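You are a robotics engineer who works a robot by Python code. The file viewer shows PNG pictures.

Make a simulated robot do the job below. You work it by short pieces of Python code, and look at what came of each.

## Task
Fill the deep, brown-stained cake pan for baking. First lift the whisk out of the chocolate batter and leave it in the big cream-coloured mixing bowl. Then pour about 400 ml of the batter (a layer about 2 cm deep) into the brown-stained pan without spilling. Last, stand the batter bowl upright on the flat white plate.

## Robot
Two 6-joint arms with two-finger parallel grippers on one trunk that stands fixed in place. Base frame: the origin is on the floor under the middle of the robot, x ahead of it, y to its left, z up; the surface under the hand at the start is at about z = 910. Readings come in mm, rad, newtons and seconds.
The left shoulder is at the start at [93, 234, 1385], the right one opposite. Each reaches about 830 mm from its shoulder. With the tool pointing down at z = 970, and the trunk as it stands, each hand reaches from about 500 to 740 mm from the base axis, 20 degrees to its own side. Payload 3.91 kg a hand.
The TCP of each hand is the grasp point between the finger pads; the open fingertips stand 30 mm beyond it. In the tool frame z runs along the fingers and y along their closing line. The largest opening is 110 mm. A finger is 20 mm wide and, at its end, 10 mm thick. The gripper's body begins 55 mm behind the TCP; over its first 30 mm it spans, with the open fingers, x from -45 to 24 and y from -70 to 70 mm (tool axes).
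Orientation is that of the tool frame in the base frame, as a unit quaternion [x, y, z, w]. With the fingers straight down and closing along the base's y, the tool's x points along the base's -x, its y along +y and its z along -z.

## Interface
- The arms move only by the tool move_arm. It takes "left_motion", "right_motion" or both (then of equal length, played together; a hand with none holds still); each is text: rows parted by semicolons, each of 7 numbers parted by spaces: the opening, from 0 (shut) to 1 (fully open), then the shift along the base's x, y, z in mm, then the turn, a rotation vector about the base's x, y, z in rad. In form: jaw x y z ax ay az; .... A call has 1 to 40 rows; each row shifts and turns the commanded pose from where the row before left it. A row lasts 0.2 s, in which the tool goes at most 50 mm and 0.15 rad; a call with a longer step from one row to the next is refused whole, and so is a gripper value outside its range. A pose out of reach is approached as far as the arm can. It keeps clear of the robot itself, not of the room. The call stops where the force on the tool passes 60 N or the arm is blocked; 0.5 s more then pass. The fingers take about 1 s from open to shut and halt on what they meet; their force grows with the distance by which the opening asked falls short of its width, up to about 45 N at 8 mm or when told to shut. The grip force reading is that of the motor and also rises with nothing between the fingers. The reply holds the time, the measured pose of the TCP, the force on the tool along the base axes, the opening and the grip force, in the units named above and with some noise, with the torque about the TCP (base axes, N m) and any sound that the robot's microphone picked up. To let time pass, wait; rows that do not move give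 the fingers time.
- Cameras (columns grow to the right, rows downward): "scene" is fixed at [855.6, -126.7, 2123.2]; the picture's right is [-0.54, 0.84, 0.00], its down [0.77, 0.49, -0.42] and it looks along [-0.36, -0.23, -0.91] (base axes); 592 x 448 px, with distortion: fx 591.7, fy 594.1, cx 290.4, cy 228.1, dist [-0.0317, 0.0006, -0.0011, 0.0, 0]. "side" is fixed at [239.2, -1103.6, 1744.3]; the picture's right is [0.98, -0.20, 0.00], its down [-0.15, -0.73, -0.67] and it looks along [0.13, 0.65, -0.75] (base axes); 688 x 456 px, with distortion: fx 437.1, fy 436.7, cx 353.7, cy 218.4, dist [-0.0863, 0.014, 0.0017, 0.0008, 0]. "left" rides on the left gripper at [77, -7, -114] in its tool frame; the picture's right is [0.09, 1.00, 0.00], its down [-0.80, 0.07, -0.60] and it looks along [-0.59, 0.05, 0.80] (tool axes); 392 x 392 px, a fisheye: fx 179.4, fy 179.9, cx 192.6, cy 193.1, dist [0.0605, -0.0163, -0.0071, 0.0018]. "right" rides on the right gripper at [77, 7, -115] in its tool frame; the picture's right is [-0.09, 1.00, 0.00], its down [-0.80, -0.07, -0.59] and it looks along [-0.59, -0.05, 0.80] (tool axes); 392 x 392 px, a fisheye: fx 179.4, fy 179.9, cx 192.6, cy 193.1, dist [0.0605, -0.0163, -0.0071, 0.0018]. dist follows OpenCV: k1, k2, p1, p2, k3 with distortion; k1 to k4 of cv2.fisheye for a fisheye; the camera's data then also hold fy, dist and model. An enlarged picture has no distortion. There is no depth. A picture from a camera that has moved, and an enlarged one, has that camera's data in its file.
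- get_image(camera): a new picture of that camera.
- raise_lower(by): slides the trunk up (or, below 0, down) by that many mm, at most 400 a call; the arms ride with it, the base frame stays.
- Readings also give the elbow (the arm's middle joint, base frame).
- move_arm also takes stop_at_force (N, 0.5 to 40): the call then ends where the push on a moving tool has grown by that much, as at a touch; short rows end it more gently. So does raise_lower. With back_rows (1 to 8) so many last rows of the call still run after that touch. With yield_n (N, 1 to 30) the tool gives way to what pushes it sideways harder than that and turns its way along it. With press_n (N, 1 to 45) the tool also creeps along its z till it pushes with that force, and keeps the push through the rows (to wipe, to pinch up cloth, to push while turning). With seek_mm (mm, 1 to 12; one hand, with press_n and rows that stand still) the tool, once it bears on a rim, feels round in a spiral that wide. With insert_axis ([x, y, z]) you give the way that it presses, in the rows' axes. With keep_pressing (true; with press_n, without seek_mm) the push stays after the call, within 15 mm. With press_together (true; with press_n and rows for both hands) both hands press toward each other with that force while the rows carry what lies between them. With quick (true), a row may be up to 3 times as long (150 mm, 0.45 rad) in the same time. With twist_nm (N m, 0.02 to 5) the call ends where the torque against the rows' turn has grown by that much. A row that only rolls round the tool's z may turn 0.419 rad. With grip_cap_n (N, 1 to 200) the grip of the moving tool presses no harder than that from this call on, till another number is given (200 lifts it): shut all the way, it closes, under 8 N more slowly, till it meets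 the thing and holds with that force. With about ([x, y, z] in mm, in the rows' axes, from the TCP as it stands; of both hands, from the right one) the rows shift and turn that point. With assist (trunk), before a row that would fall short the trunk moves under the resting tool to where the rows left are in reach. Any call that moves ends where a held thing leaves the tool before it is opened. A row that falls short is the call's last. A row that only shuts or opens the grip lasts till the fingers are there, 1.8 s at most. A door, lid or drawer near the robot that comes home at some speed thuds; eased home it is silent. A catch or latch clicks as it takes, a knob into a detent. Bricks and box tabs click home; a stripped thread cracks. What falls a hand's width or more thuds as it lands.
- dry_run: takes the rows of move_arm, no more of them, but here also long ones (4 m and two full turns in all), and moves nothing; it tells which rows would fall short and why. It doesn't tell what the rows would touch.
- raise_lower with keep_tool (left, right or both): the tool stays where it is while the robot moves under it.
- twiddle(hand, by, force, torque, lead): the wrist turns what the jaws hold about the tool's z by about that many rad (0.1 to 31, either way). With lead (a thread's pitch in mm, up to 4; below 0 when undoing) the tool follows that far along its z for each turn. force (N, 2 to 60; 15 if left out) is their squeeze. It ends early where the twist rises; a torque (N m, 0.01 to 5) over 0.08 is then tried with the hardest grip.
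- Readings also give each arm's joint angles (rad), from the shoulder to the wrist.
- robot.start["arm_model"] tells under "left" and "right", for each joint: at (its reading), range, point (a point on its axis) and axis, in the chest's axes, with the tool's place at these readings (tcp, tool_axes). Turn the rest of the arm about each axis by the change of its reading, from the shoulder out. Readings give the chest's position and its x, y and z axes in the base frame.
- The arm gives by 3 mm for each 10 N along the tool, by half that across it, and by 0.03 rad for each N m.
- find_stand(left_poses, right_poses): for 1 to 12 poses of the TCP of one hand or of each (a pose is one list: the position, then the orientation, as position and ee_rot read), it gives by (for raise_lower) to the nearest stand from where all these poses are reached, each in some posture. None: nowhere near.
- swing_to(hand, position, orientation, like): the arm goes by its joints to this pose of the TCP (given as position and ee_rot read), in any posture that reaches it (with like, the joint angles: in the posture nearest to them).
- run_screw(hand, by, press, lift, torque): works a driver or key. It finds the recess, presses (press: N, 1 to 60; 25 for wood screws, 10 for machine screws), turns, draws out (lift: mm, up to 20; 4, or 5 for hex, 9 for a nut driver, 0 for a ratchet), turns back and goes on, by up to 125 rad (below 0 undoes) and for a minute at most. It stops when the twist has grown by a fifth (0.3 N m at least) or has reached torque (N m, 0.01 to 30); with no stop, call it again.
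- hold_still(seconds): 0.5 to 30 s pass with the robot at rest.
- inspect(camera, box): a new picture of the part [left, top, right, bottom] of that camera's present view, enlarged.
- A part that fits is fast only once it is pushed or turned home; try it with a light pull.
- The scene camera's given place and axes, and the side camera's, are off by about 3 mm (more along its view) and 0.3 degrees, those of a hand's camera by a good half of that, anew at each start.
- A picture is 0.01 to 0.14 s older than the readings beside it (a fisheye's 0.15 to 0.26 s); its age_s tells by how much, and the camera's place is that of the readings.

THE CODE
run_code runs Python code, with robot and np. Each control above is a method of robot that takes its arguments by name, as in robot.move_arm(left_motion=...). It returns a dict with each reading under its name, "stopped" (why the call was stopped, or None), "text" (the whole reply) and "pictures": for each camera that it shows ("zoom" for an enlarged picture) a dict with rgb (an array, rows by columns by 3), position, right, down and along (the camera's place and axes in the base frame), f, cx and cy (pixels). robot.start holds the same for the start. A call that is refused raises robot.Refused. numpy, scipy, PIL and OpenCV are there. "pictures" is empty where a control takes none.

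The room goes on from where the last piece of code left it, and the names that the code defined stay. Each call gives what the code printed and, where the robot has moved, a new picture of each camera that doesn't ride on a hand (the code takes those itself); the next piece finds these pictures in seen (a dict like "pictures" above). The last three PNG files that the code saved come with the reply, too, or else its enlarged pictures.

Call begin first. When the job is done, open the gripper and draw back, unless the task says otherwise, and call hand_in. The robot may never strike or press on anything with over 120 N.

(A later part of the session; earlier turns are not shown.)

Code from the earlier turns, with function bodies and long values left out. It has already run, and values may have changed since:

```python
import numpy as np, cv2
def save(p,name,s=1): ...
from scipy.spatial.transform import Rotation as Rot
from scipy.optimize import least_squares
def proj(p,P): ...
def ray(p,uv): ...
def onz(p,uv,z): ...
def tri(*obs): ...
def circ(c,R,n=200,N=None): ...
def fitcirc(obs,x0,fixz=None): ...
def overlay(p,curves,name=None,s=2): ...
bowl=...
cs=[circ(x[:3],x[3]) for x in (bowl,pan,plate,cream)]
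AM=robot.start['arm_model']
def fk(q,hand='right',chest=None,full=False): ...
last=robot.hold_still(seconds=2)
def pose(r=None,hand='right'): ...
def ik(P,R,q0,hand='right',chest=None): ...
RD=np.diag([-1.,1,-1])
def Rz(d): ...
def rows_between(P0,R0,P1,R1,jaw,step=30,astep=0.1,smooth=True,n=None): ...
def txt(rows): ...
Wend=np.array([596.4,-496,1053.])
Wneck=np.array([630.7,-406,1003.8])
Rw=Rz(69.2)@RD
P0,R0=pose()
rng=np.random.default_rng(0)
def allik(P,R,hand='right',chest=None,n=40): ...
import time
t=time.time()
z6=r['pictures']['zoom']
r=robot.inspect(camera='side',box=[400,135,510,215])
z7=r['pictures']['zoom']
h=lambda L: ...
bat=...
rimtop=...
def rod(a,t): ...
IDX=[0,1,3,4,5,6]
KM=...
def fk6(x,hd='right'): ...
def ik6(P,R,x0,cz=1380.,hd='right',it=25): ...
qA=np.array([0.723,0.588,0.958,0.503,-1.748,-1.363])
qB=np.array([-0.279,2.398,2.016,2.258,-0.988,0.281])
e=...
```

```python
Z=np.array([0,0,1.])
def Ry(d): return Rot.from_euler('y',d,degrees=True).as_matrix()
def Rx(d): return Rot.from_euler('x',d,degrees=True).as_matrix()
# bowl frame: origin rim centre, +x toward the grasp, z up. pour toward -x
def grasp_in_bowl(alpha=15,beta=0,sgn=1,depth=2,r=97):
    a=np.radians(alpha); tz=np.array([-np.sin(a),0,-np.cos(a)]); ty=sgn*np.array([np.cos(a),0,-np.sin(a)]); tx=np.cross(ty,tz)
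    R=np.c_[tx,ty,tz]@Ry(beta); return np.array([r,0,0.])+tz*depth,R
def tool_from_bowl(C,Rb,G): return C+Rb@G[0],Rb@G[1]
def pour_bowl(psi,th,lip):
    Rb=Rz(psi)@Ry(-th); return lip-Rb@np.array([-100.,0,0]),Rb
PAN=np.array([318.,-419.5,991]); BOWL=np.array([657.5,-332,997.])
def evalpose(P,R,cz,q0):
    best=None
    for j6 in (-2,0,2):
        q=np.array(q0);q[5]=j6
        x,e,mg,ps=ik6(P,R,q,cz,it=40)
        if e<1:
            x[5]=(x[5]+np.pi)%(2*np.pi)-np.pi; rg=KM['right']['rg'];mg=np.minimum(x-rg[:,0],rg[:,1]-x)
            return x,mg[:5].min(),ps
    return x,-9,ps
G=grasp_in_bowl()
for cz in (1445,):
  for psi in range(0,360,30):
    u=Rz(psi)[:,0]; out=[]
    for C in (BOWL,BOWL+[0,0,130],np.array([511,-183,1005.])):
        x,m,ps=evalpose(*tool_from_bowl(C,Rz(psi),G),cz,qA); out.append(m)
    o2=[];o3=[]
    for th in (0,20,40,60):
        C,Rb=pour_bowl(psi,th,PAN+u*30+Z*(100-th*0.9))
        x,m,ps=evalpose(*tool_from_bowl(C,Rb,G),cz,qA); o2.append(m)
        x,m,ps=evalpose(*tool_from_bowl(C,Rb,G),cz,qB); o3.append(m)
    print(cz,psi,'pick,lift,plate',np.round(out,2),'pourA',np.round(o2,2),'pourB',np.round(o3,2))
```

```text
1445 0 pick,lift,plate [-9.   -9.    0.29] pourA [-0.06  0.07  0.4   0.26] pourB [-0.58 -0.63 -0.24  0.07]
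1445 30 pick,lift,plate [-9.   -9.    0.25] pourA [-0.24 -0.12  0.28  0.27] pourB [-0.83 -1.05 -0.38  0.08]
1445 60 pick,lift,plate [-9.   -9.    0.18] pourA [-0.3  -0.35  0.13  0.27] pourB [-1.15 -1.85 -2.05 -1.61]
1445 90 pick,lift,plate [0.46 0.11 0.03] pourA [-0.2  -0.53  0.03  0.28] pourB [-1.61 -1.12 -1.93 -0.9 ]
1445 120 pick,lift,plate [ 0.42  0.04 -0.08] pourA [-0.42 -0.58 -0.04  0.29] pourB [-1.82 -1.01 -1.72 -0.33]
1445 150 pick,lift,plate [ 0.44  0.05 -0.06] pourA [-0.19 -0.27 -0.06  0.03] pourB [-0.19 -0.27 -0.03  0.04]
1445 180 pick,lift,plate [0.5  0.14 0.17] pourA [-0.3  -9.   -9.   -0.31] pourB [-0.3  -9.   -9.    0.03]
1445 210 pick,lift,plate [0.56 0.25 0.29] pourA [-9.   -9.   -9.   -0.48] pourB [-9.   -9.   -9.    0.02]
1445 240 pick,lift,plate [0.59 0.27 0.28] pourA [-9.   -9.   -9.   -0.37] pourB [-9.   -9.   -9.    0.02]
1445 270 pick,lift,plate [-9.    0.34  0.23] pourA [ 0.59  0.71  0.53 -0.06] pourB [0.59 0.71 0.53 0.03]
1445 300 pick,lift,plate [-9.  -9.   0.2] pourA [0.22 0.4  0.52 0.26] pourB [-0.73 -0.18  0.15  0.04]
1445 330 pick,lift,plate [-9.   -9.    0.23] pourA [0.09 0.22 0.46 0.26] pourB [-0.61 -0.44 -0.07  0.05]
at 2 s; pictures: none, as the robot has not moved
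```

```python
def pour_pose(psi,th,G,back=15,extra=0):
    u=Rz(psi)[:,0]; hgt=np.interp(th,[0,10,20,30,40,50,60],[100,90,80,68,58,48,40])+extra
    C,Rb=pour_bowl(psi,th,PAN+u*back+Z*hgt); return tool_from_bowl(C,Rb,G)
for alpha in (18,35):
 for beta in (-15,0,15):
  G=grasp_in_bowl(alpha,beta)
  for psi in (270,285,300,315,330,345):
    o=[];x=qA
    for th in (0,10,20,30,40,50,60):
        x,m,ps=evalpose(*pour_pose(psi,th,G),1445,x if m>-1 else qA); o.append(m)
    print(alpha,beta,psi,np.round(o,2),x)
```

```text
18 -15 270 [ 0.2   0.26  0.29  0.24  0.1  -0.14 -0.4 ] [ 0.043  0.968  2.12   0.328 -2.403 -2.988]
18 -15 285 [ 0.07  0.11  0.13  0.12  0.05 -0.1  -0.27] [ 0.049  0.929  2.155  0.209 -2.274  3.036]
18 -15 300 [ 0.01  0.03  0.05  0.07  0.04 -0.03 -0.12] [ 0.045  0.9    2.195  0.163 -2.132  2.829]
18 -15 315 [-0.02 -0.02  0.01  0.04  0.06  0.06  0.03] [ 0.029  0.884  2.238  0.171 -1.981  2.656]
18 -15 330 [-0.05 -0.05 -0.02  0.03  0.09  0.14  0.18] [ 0.004  0.885  2.281  0.221 -1.826  2.502]
18 -15 345 [-0.09 -0.08 -0.05  0.02  0.11  0.22  0.19] [-0.031  0.905  2.322  0.305 -1.665  2.359]
18 0 270 [ 0.58  0.72  0.71  0.62  0.52  0.32 -0.09] [-0.13   1.14   2.27   0.469 -2.097 -2.787]
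18 0 285 [0.33 0.45 0.55 0.62 0.56 0.37 0.09] [-0.145  1.155  2.277  0.433 -1.918 -2.985]
18 0 300 [0.18 0.28 0.38 0.47 0.5  0.4  0.23] [-0.161  1.175  2.282  0.431 -1.729  3.119]
18 0 315 [0.1  0.17 0.26 0.37 0.46 0.41 0.23] [-0.178  1.197  2.284  0.46  -1.537  2.945]
18 0 330 [0.03 0.08 0.17 0.3  0.43 0.4  0.23] [-0.194  1.22   2.283  0.516 -1.349  2.761]
18 0 345 [-0.04  0.01  0.09  0.23  0.4   0.39  0.23] [-0.21   1.242  2.279  0.606 -1.171  2.554]
18 15 270 [ 0.71  0.51 -9.   -9.   -9.   -9.    0.14] [-0.395  1.389  2.369  0.461 -1.675 -2.531]
18 15 285 [ 0.64  0.84  0.76  0.53 -9.   -9.    0.18] [-0.461  1.493  2.337  0.438 -1.398 -2.636]
18 15 300 [0.4  0.57 0.76 0.77 0.57 0.39 0.22] [-0.508  1.572  2.298  0.416 -1.135 -2.755]
18 15 315 [0.25 0.38 0.55 0.75 0.62 0.43 0.26] [-0.519  1.604  2.255  0.425 -0.899 -2.932]
18 15 330 [0.14 0.24 0.39 0.59 0.65 0.47 0.3 ] [-0.486  1.582  2.212  0.531 -0.708  3.054]
18 15 345 [0.04 0.12 0.26 0.45 0.66 0.49 0.34] [-0.422  1.523  2.172  0.797 -0.59   2.594]
35 -15 270 [ 0.02  0.12  0.22  0.29  0.28  0.14 -0.14] [-0.006  1.223  2.054  0.955 -2.146 -2.739]
35 -15 285 [-0.05 -0.04  0.02  0.08  0.09  0.03 -0.14] [ 0.053  1.14   2.065  0.79  -2.146 -3.045]
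35 -15 300 [-9.   -0.1  -0.08 -0.04 -0.01 -0.02 -0.1 ] [ 0.095  1.07   2.087  0.669 -2.111  2.958]
35 -15 315 [-9.   -0.12 -0.14 -0.11 -0.07 -0.04 -0.05] [ 0.121  1.009  2.12   0.594 -2.057  2.706]
35 -15 330 [-0.13 -0.66 -0.99 -1.26 -0.11 -0.04  0.02] [ 0.133  0.96   2.162  0.562 -1.992  2.48 ]
35 -15 345 [-0.13 -0.2  -0.22 -0.19 -0.14 -0.04  0.09] [ 0.132  0.924  2.212  0.571 -1.921  2.274]
35 0 270 [ 0.3   0.49  0.69  0.62 -9.   -9.    0.32] [-0.298  1.562  2.19   1.04  -1.582 -2.538]
35 0 285 [0.09 0.21 0.36 0.52 0.64 0.53 0.34] [-0.221  1.474  2.173  0.96  -1.579 -2.831]
35 0 300 [0.03 0.06 0.16 0.29 0.42 0.5  0.35] [-0.155  1.397  2.161  0.912 -1.554 -3.113]
35 0 315 [-9.   -0.02  0.04  0.14  0.27  0.41  0.36] [-0.098  1.327  2.157  0.896 -1.52   2.898]
35 0 330 [ 0.09 -0.09 -0.05  0.04  0.17  0.34  0.35] [-0.052  1.266  2.159  0.91  -1.486  2.636]
35 0 345 [-0.08 -0.16 -0.13 -0.05  0.08  0.28  0.34] [-0.015  1.214  2.169  0.949 -1.459  2.383]
35 15 270 [ 0.62  0.71  0.41 -9.   -9.   -9.   -9.  ] [-0.552  1.715  2.308  0.971 -1.165  3.885]
35 15 285 [ 0.31  0.51  0.76  0.72 -9.   -9.   -9.  ] [-0.581  1.776  2.259  1.016 -0.969  3.631]
35 15 300 [ 0.12  0.26  0.45  0.68  0.76 -9.   -9.  ] [-0.877  2.262  2.163  0.781 -0.352  3.862]
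35 15 315 [ 0.1   0.11  0.25  0.44  0.67  0.59 -9.  ] [-0.544  1.828  2.127  0.99  -0.659  3.162]
35 15 330 [-9.    0.01  0.1   0.26  0.48  0.62  0.42] [-0.333  1.591  2.096  1.165 -0.831  2.639]
35 15 345 [ 0.01 -0.08 -0.02  0.11  0.32  0.61  0.44] [-0.196  1.443  2.071  1.288 -0.967  2.256]
at 2 s; pictures: none, as the robot has not moved
```

```python
def show(r):
    print('t',r['clock'],'stop',r['stopped'],'P',r['right_position'],'q',r['right_ee_rot'],'F',r['right_contact_force'],'mF',r.get('right_mean force'),'T',r['right_wrist_torque'],'open',r['right_opening'],'gf',r['right_gripper_force'],'j',r['right_joint angles'],'chest',r['chest position'][2])
    ex=[l for l in r['text'].split('\n') if not l.startswith(('left_','right_','clock','chest','trunk travel'))]
    if ex: print('  >>',ex)
last=robot.raise_lower(by=62); show(last)
Pv=np.array([612,-455,1150.])
x,e,mg,ps=ik6(Pv,Rw,qA,last['chest position'][2]);print(x,e,mg)
try:
    last=robot.swing_to(hand='right',position=list(Pv),orientation=list(Rot.from_matrix(Rw).as_quat()),like=[x[0],x[1],0,*x[2:]]); show(last)
except robot.Refused as ex: print('refused',ex)
r=robot.get_image(camera='right'); H1=r['pictures']['right']; save(H1,'z1.png',3)
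```

```text
t 3.3 stop None P [397.3, -420.8, 1347.4] q [-0.001, 1.0, 0.001, -0.001] F [0.2, 0.2, 0.3] mF None T [0.01, 0.03, 0.03] open 110.1 gf 0.1 j [-0.278, 2.396, 0.0, 2.016, 2.257, -0.99, 0.281] chest 1441.5
[ 0.764  0.623  1.061  0.537 -1.891 -1.318] 0.047668275772895986 [1.916 1.025 1.026 2.325 0.116 1.684]
t 8.0 stop None P [612.8, -456.1, 1149.6] q [-0.567, 0.824, 0.001, 0.002] F [0.1, 0.4, 0.6] mF None T [0.02, 0.0, -0.03] open 110.1 gf 0.0 j [0.754, 0.637, 0.0, 1.098, 0.557, -1.906, -1.302] chest 1441.3
at 8 s; pictures: scene, side, z1.png
```

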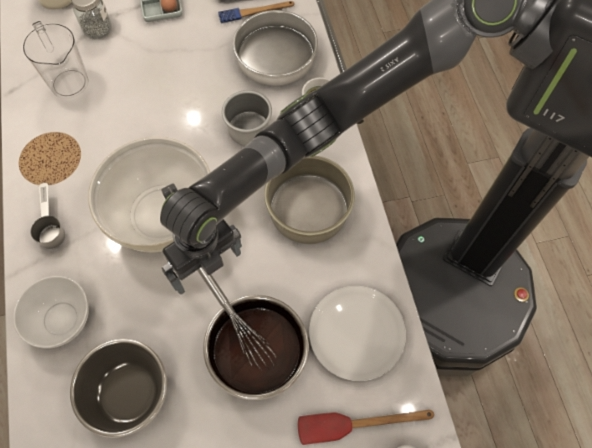

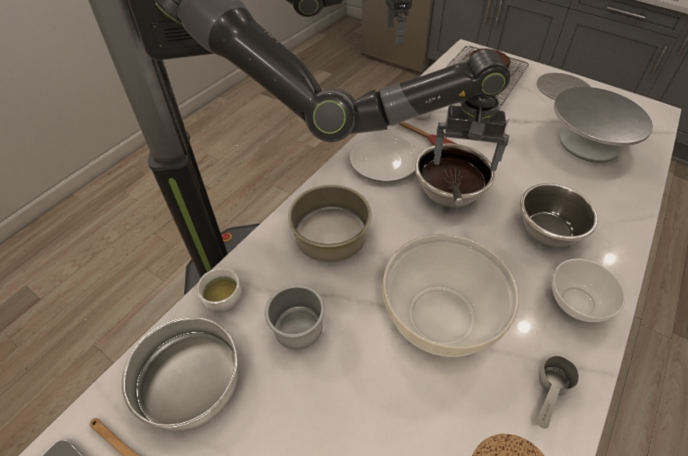

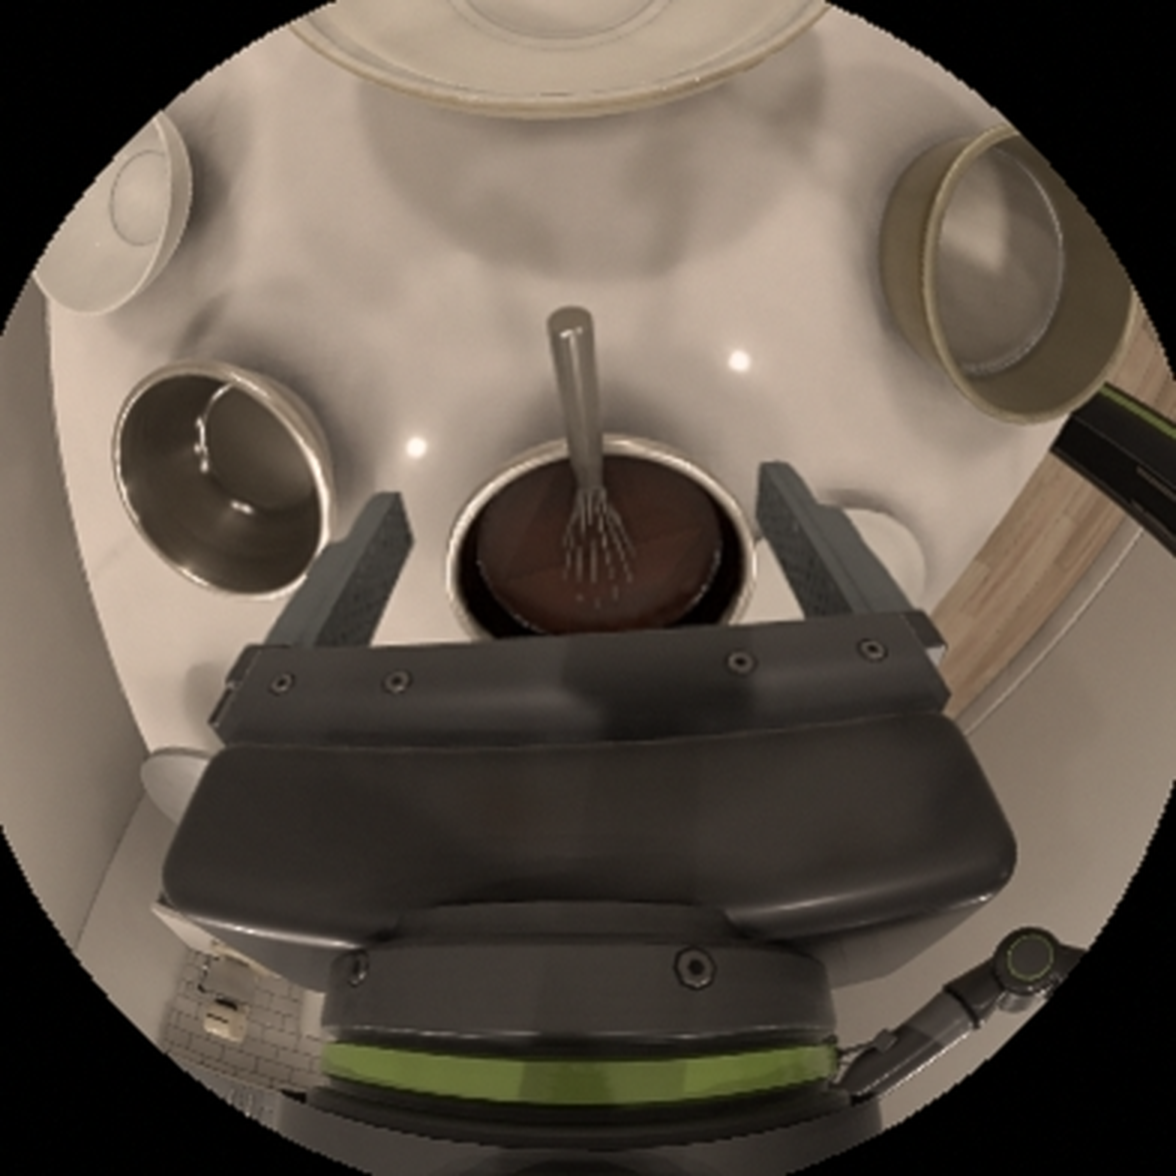

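```python
last=robot.hold_still(seconds=6); show(last)
line=lambda A,B,n=30: np.linspace(A,B,n)
r=robot.inspect(camera='right',box=[135,90,265,220]); zh=r['pictures']['zoom']
overlay(zh,[line(Wend,Wneck),circ(bowl[:3],bowl[3]),circ(bat[:3],bat[3])],'z1.png',3)
r=robot.get_image(camera='right'); H1=r['pictures']['right']
overlay(H1,[line(Wend,Wneck)]+cs,'z2.png',3)
print(zh['rgb'].shape)
```

```text
t 14.0 stop None P [612.9, -456.1, 1149.5] q [-0.567, 0.824, 0.001, 0.001] F [-0.6, 0.2, 0.1] mF [-0.06, -0.03, -0.09] T [0.03, -0.03, -0.04] open 110.1 gf 0.1 j [0.754, 0.637, 0.0, 1.098, 0.557, -1.906, -1.302] chest 1441.3
(392, 392, 3)
at 14 s; pictures: scene, side, z1.png, z2.png
```

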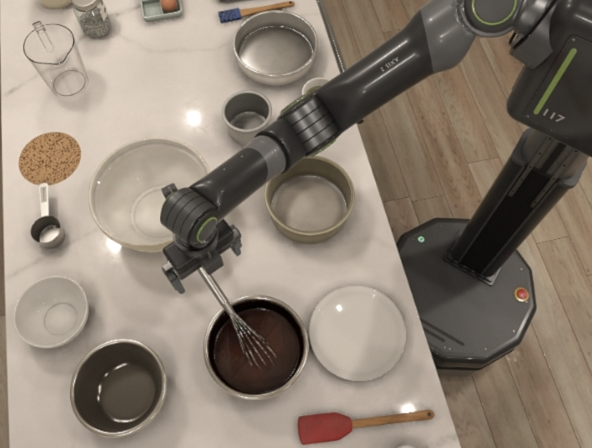

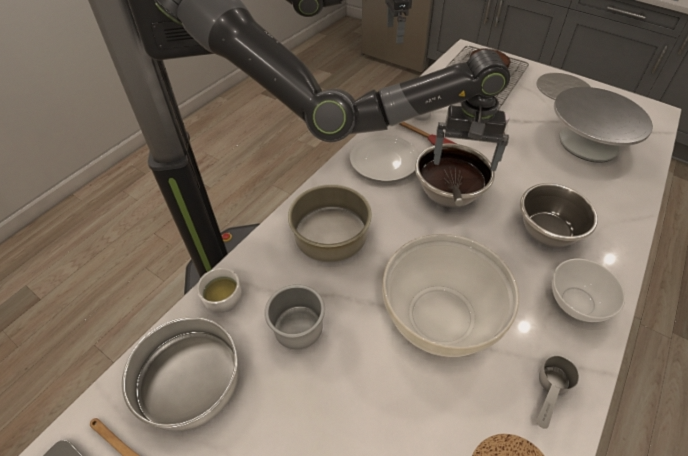

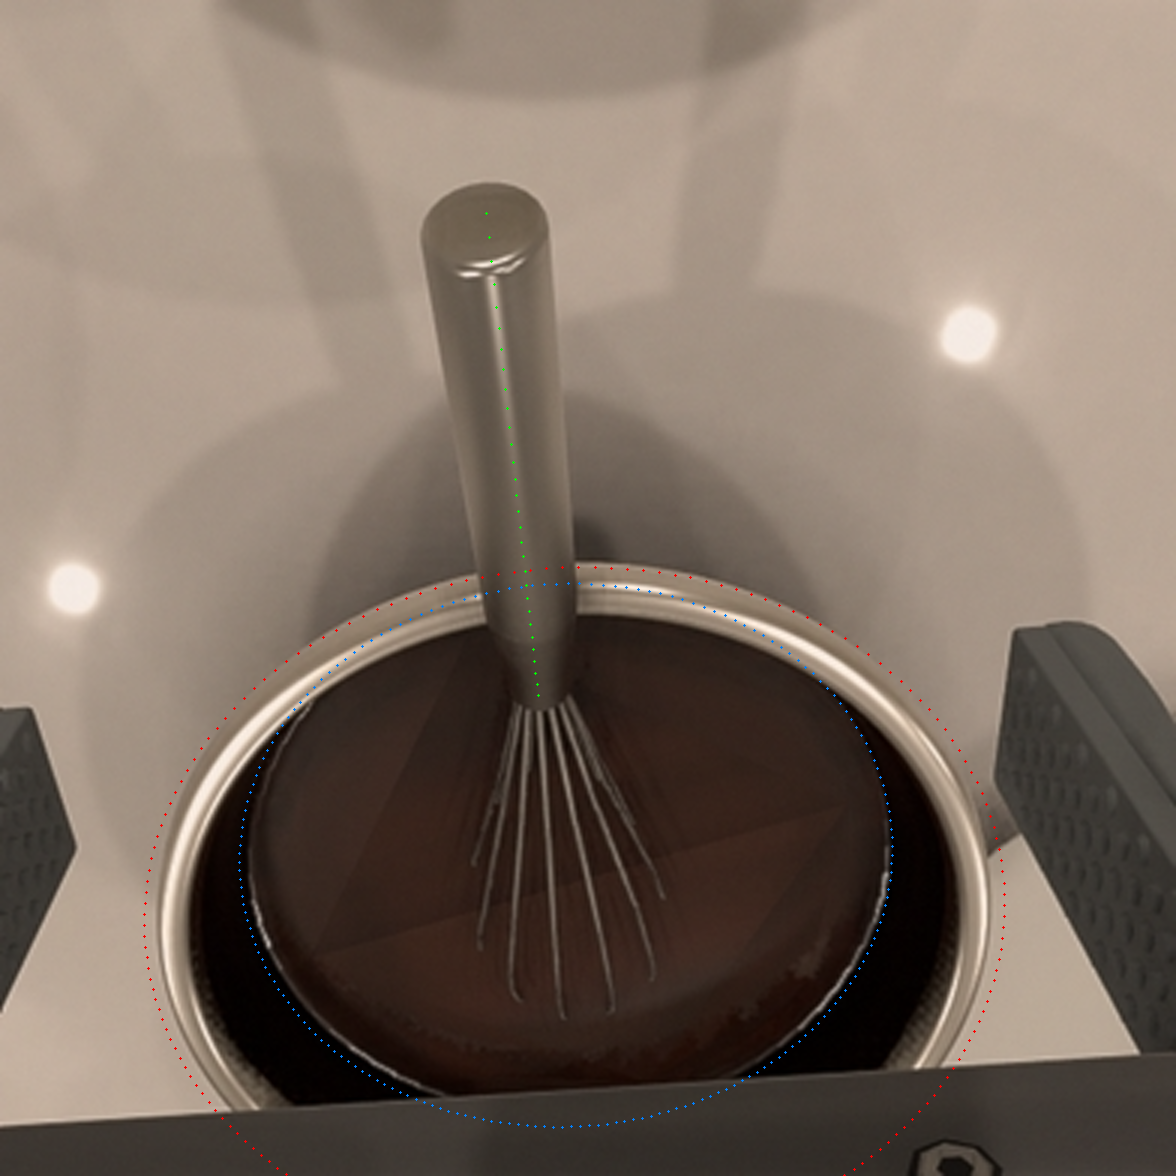

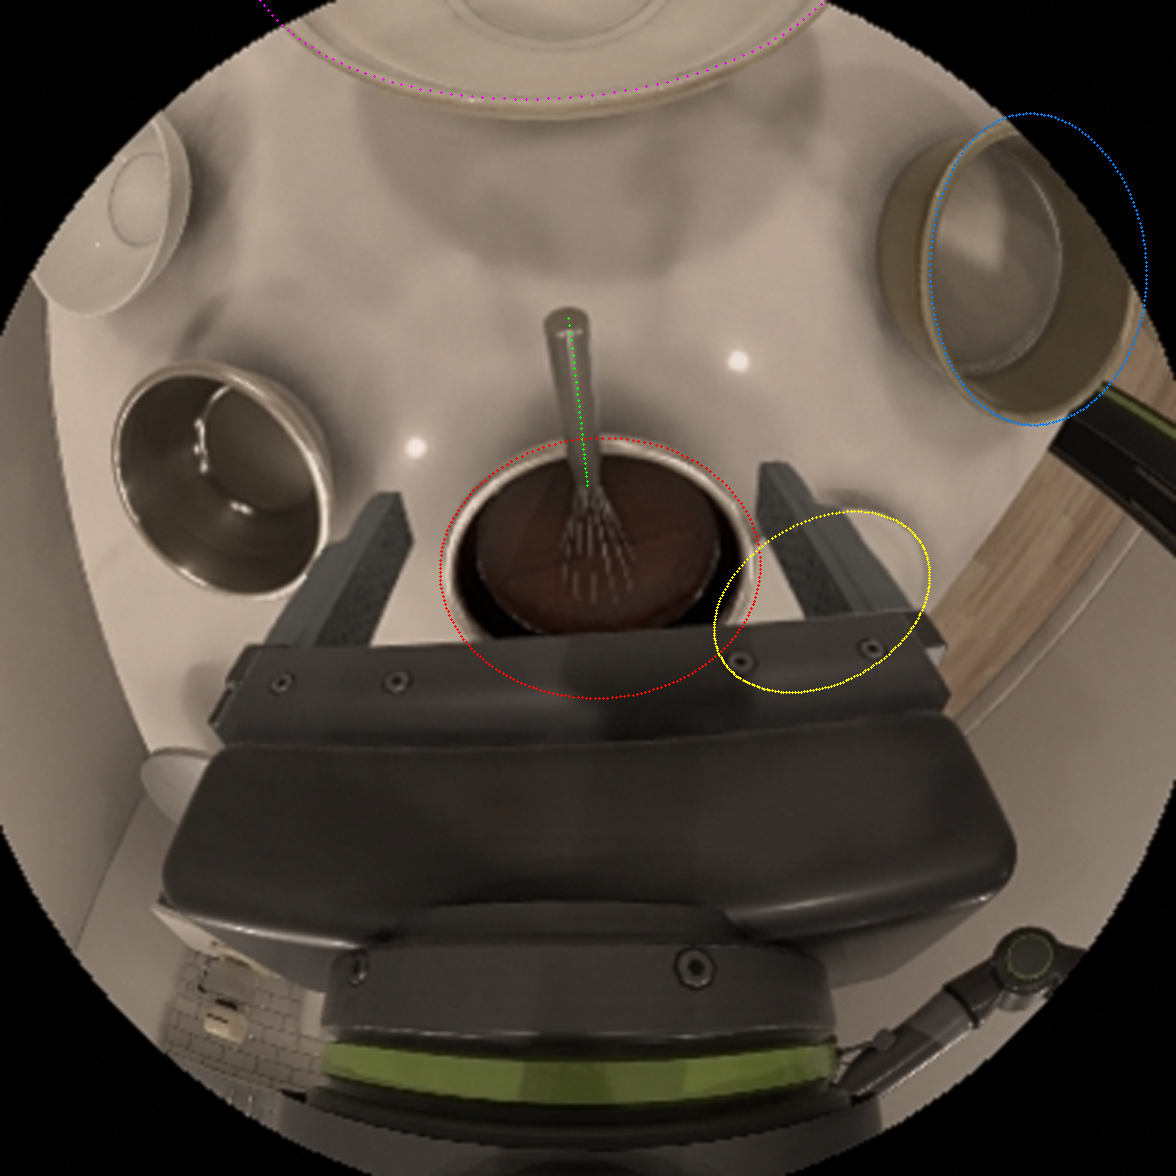

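```python
CMD=[Pv.copy(),Rw.copy()]; JAW=[1.0]
def go(P=None,R=None,jaw=None,step=30,astep=0.1,smooth=True,n=None,tail=0,quiet=False,**kw):
    global last
    P=CMD[0] if P is None else np.array(P,float); R=CMD[1] if R is None else R
    if jaw is not None: JAW[0]=jaw
    rows=rows_between(CMD[0],CMD[1],P,R,JAW[0],step,astep,smooth,n)+[[JAW[0],0,0,0,0,0,0]]*tail
    for i in range(0,len(rows),40):
        last=robot.move_arm(right_motion=txt(rows[i:i+40]),**kw)
        if last['stopped']: break
    if last['stopped']: CMD[0],CMD[1]=pose()
    else: CMD[0],CMD[1]=P.copy(),R.copy()
    if not quiet or last['stopped']: show(last)
    return last
go([606,-468,1085],jaw=0.55,step=20,tail=2)
r=robot.inspect(camera='right',box=[120,70,270,220]); zh2=r['pictures']['zoom']
overlay(zh2,[line(Wend,Wneck),circ(bowl[:3],bowl[3]),circ(bat[:3],bat[3])],'z1.png',3)
r=robot.get_image(camera='right'); H2=r['pictures']['right']
```

```text
t 15.7 stop None P [605.6, -467.9, 1084.3] q [-0.567, 0.824, 0.001, -0.001] F [0.5, -0.7, 0.2] mF [0.17, -0.11, 0.35] T [0.01, -0.01, -0.01] open 60.3 gf 0.1 j [0.695, 0.607, 0.0, 0.986, 0.525, -1.747, -1.363] chest 1441.3
  >> ["right joints allow a turn about the tool's z of: [4.363, -1.571]"]
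at 16 s; pictures: scene, side, z1.png
```

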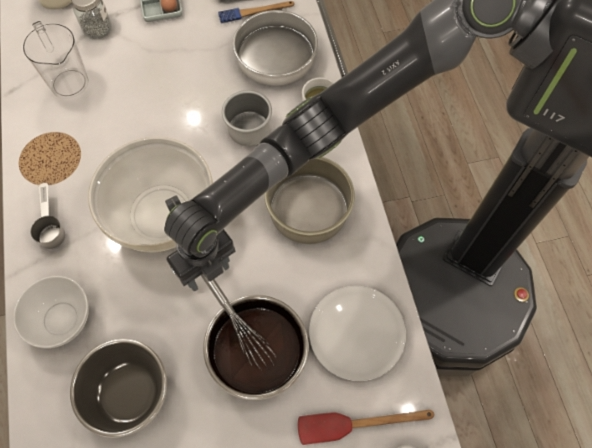

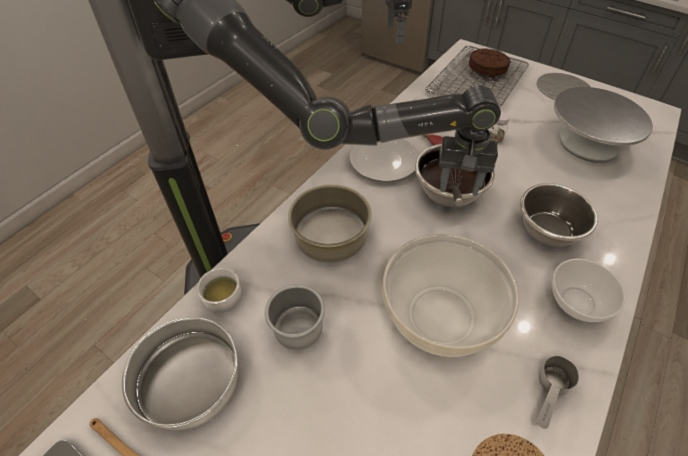

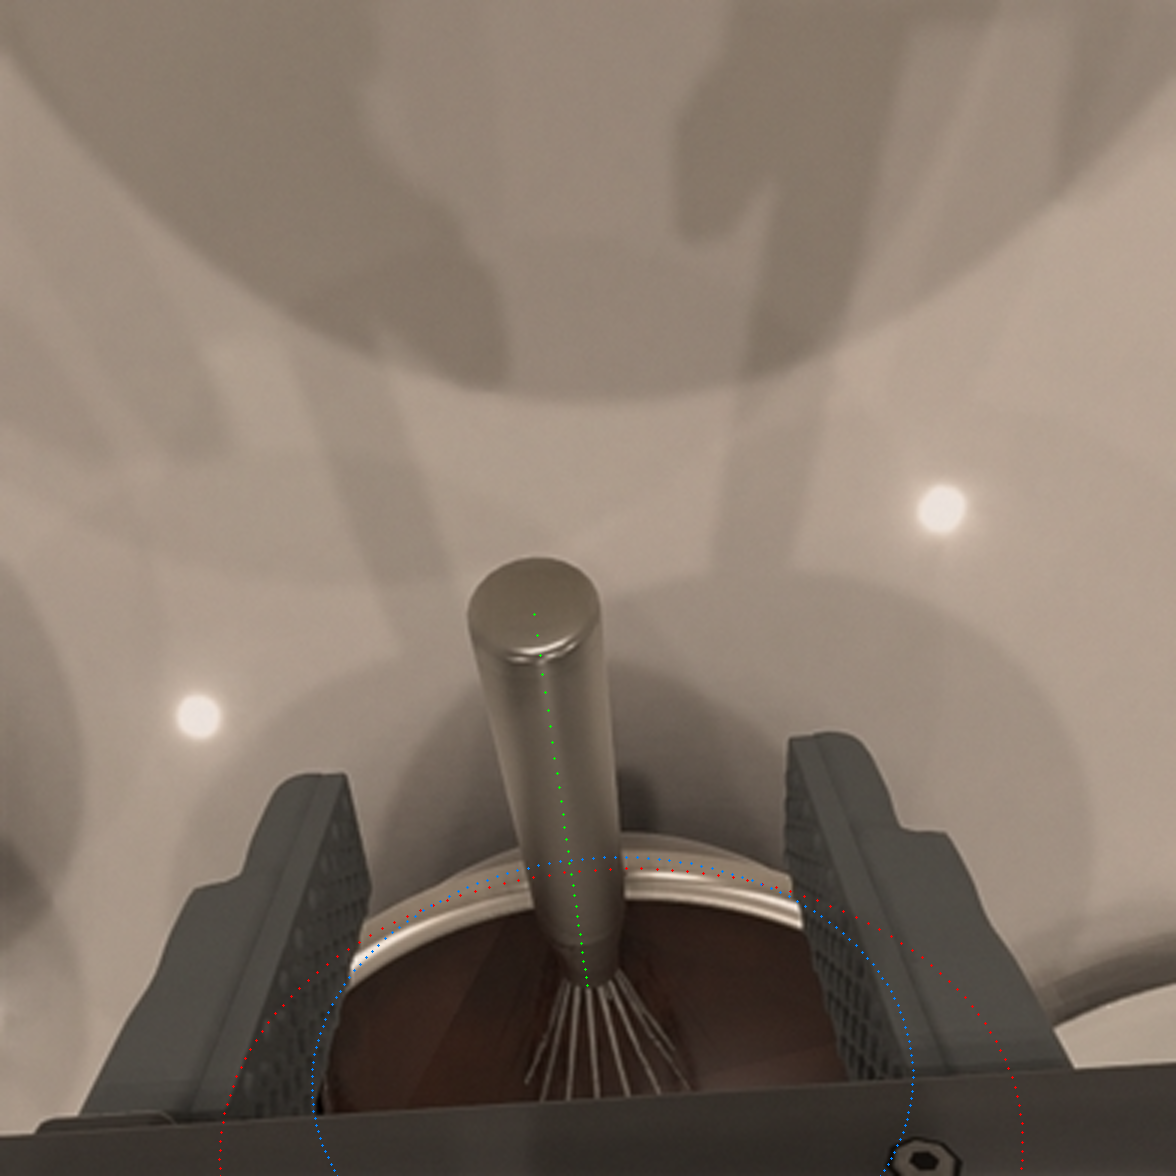

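```python
h3=lambda L,s=3:[((u+.5)/s-.5,(v+.5)/s-.5) for u,v in L]
We,e=tri((zh,h3([(485,226)])[0]),(zh2,h3([(534,607)])[0]));print(We,e)
Wd=(Wneck-Wend)/np.linalg.norm(Wneck-Wend)
g=We+Wd*33; print('grasp axis pt',g)
go(g+[0,0,12],jaw=0.55,step=15,stop_at_force=6)
last=robot.move_arm(right_motion='0 0 0 0 0 0 0; 0 0 0 0 0 0 0; 0 0 0 0 0 0 0',grip_cap_n=30); JAW[0]=0; show(last)
r=robot.inspect(camera='side',box=[400,110,530,230]); save(r['pictures']['zoom'],'z1.png')
r=robot.get_image(camera='right'); save(r['pictures']['right'],'z2.png',2)
```

```text
[ 598.687 -492.318 1037.128] [0.03240230688257834, 0.03240230688280875]
grasp axis pt [ 609.153 -464.857 1022.116]
t 18.3 stop None P [609.7, -465.3, 1034.8] q [-0.567, 0.824, 0.001, -0.001] F [0.3, -0.1, 0.6] mF None T [0.01, 0.02, 0.0] open 60.3 gf 0.1 j [0.698, 0.557, 0.0, 0.831, 0.478, -1.6, -1.41] chest 1441.3
  >> ["right joints allow a turn about the tool's z of: [4.363, -1.571]"]
t 21.0 stop None P [609.8, -465.5, 1034.8] q [-0.568, 0.823, -0.001, -0.001] F [0.5, -0.2, -0.6] mF [-0.13, 0.0, -0.2] T [-0.05, 0.01, 0.01] open 17.3 gf 25.5 j [0.696, 0.557, 0.0, 0.838, 0.475, -1.599, -1.41] chest 1441.3
  >> ["right joints allow a turn about the tool's z of: [4.363, -1.571]"]
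at 21 s; pictures: scene, side, z1.png, z2.png
```

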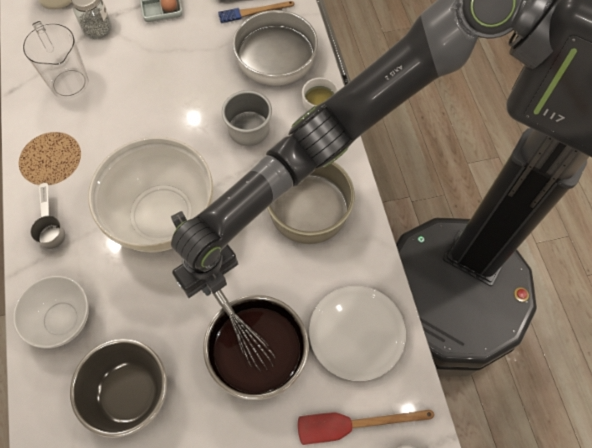

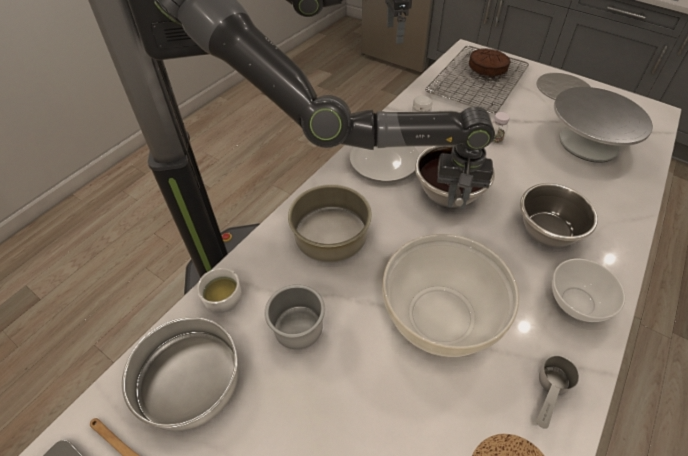

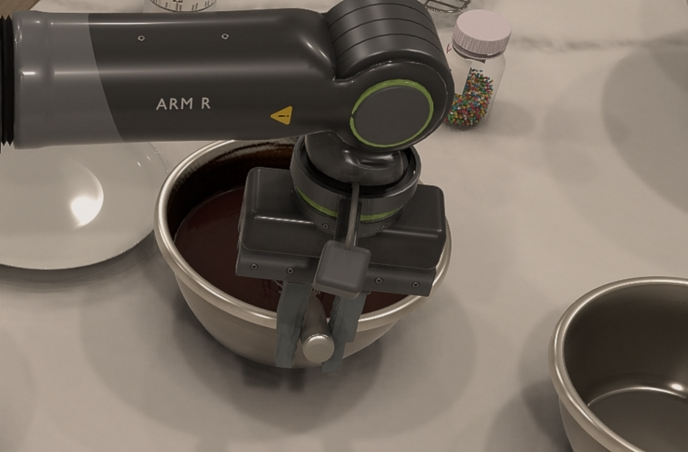

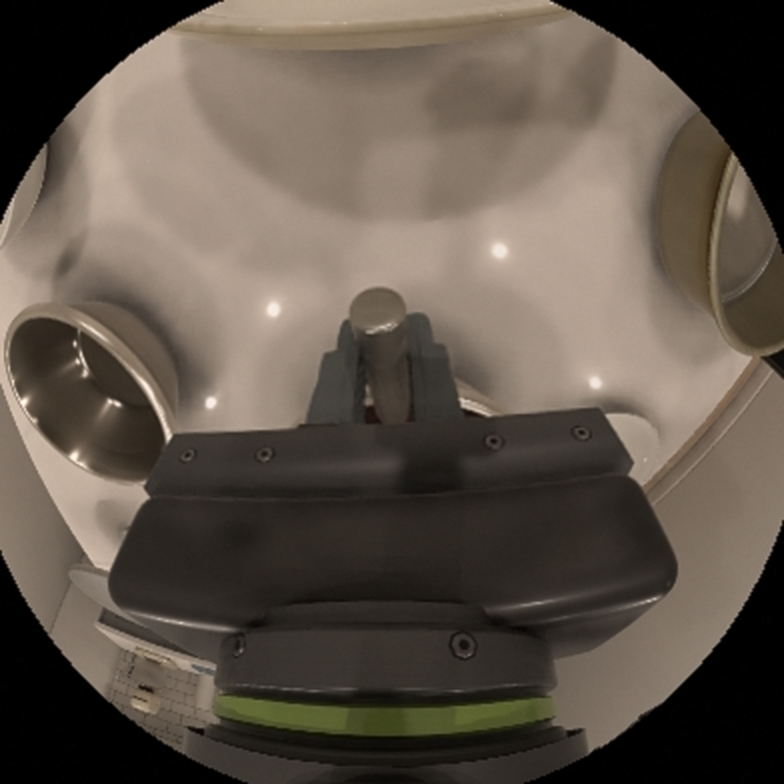

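```python
last=robot.move_arm(right_motion='0 0 0 0 0 0 0; 0 0 0 0 0 0 0',grip_cap_n=200); show(last)
go(CMD[0]+[0,0,75],step=8)
r=robot.inspect(camera='scene',box=[170,250,330,410]); za=r['pictures']['zoom']; save(za,'z1.png',2)
last=robot.hold_still(seconds=5); show(last)
r=robot.inspect(camera='scene',box=[170,250,330,410]); za=r['pictures']['zoom']; save(za,'z2.png',2)
r=robot.inspect(camera='side',box=[400,100,530,220]); zb=r['pictures']['zoom']; save(zb,'z3.png',2)
```

```text
t 21.7 stop None P [609.8, -465.7, 1034.6] q [-0.568, 0.823, 0.0, 0.0] F [0.3, -0.1, -0.1] mF [-0.01, -0.3, 0.4] T [0.03, 0.02, 0.0] open 17.2 gf 44.3 j [0.696, 0.557, 0.0, 0.833, 0.476, -1.599, -1.412] chest 1441.3
  >> ["right joints allow a turn about the tool's z of: [4.363, -1.571]"]
t 24.9 stop None P [610.7, -464.7, 1108.5] q [-0.568, 0.823, -0.001, -0.001] F [0.2, 0.7, -0.7] mF None T [-0.04, 0.04, 0.03] open 17.2 gf 44.8 j [0.717, 0.618, 0.0, 1.021, 0.529, -1.801, -1.349] chest 1441.3
  >> ["right joints allow a turn about the tool's z of: [4.363, -1.571]"]
t 31.8 stop None P [610.6, -464.6, 1108.2] q [-0.568, 0.823, -0.001, -0.001] F [1.0, 0.1, -0.3] mF [-0.08, 0.14, -0.42] T [-0.01, 0.02, -0.03] open 17.2 gf 44.4 j [0.717, 0.618, 0.0, 1.021, 0.529, -1.801, -1.349] chest 1441.3
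at 34 s; pictures: scene, side, z1.png, z2.png, z3.png
```

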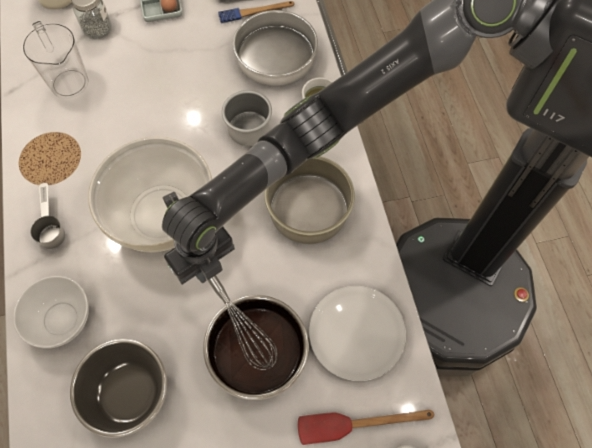

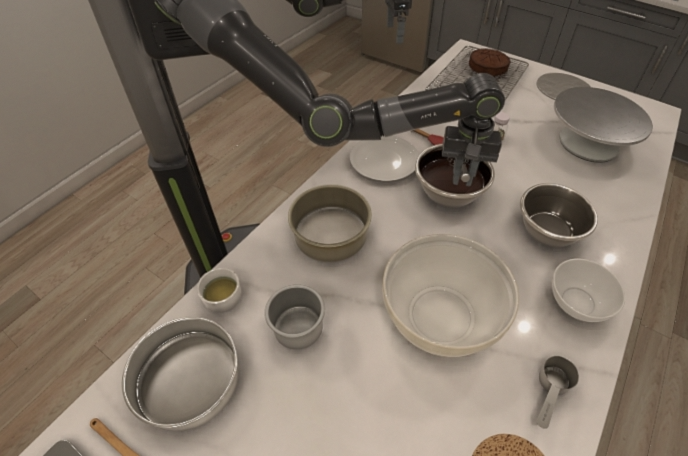

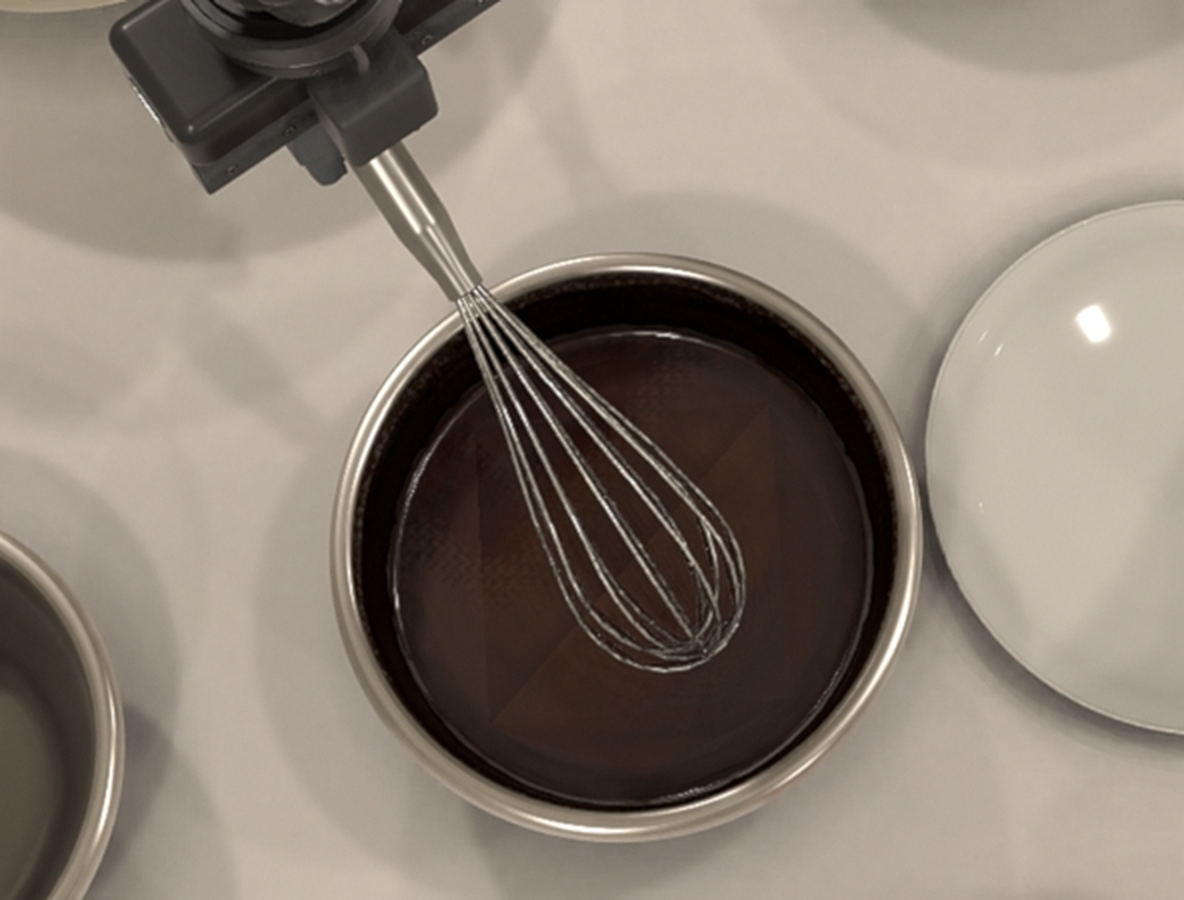

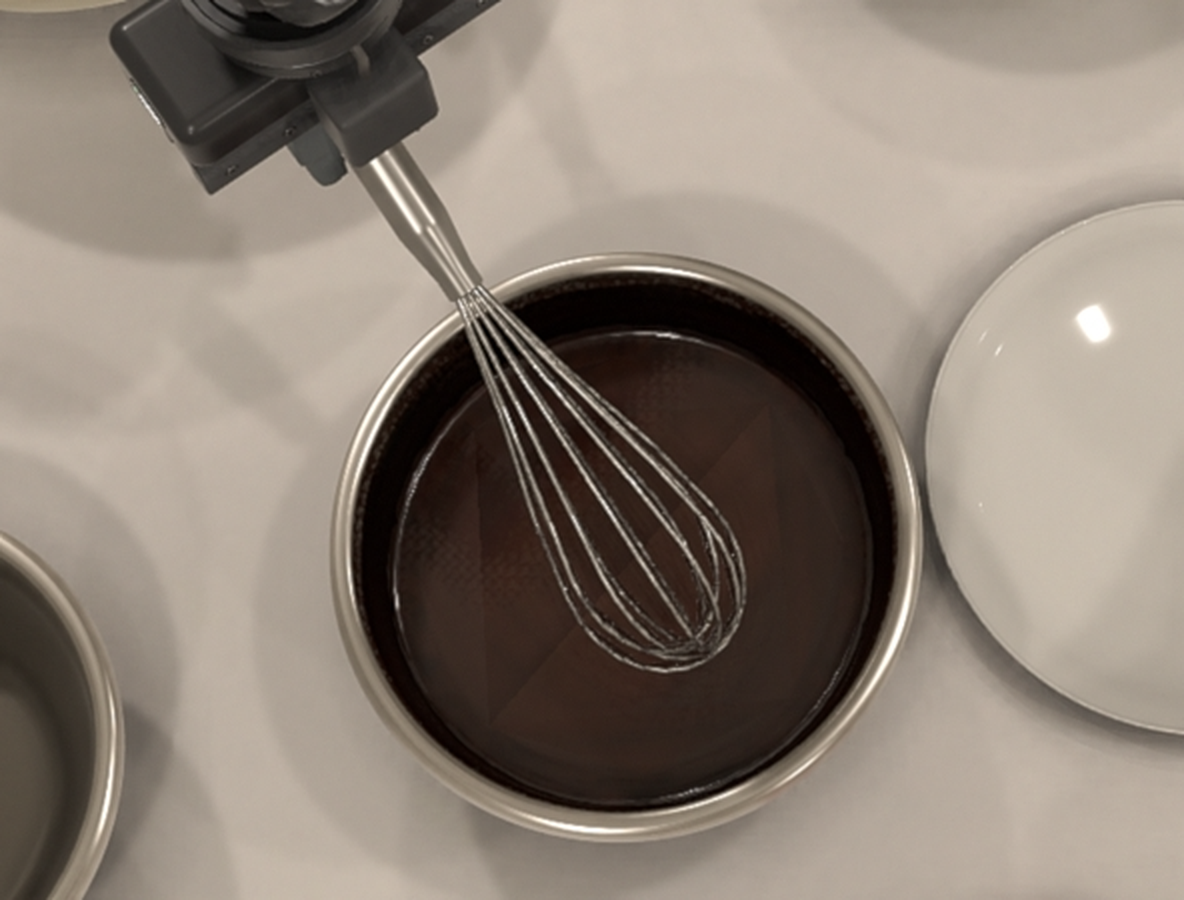

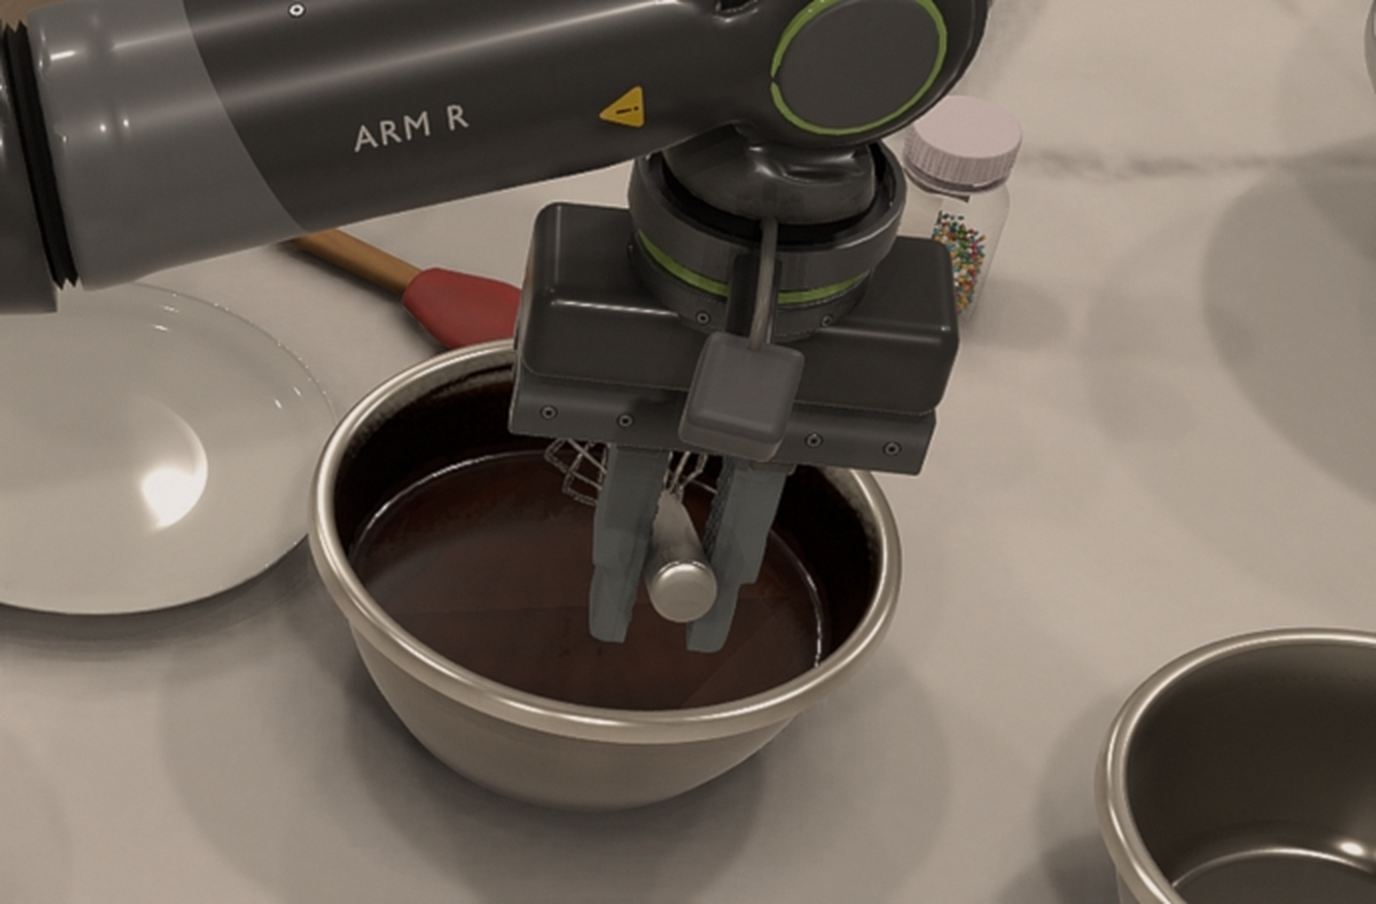

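```python
Pn,Rn=pose()
A0=Wend+ (Pn-np.array([609.8,-465.6,1034.7]))
ss=np.arange(0,320,1.); uv=proj(za,A0+np.outer(ss,Wd))*2
for tgt in [(468,293),(708,655),(665,580)]:
    d=np.linalg.norm(uv-tgt,axis=1); print(tgt,ss[d.argmin()],d.min(),A0+ss[d.argmin()]*Wd)
r=robot.inspect(camera='scene',box=[75,130,235,260]); zc=r['pictures']['zoom']; save(zc,'z1.png',2)
r=robot.inspect(camera='side',box=[365,225,535,365]); zd=r['pictures']['zoom']; save(zd,'z2.png',2)
```

```text
(468, 293) 108.0 1.544593490131852 [ 631.451 -405.128 1077.37 ]
(708, 655) 254.0 1.094550648386824 [ 677.754 -283.633 1010.953]
(665, 580) 225.0 4.812053085860702 [ 668.557 -307.766 1024.145]
at 39 s; pictures: z1.png, z2.png
```

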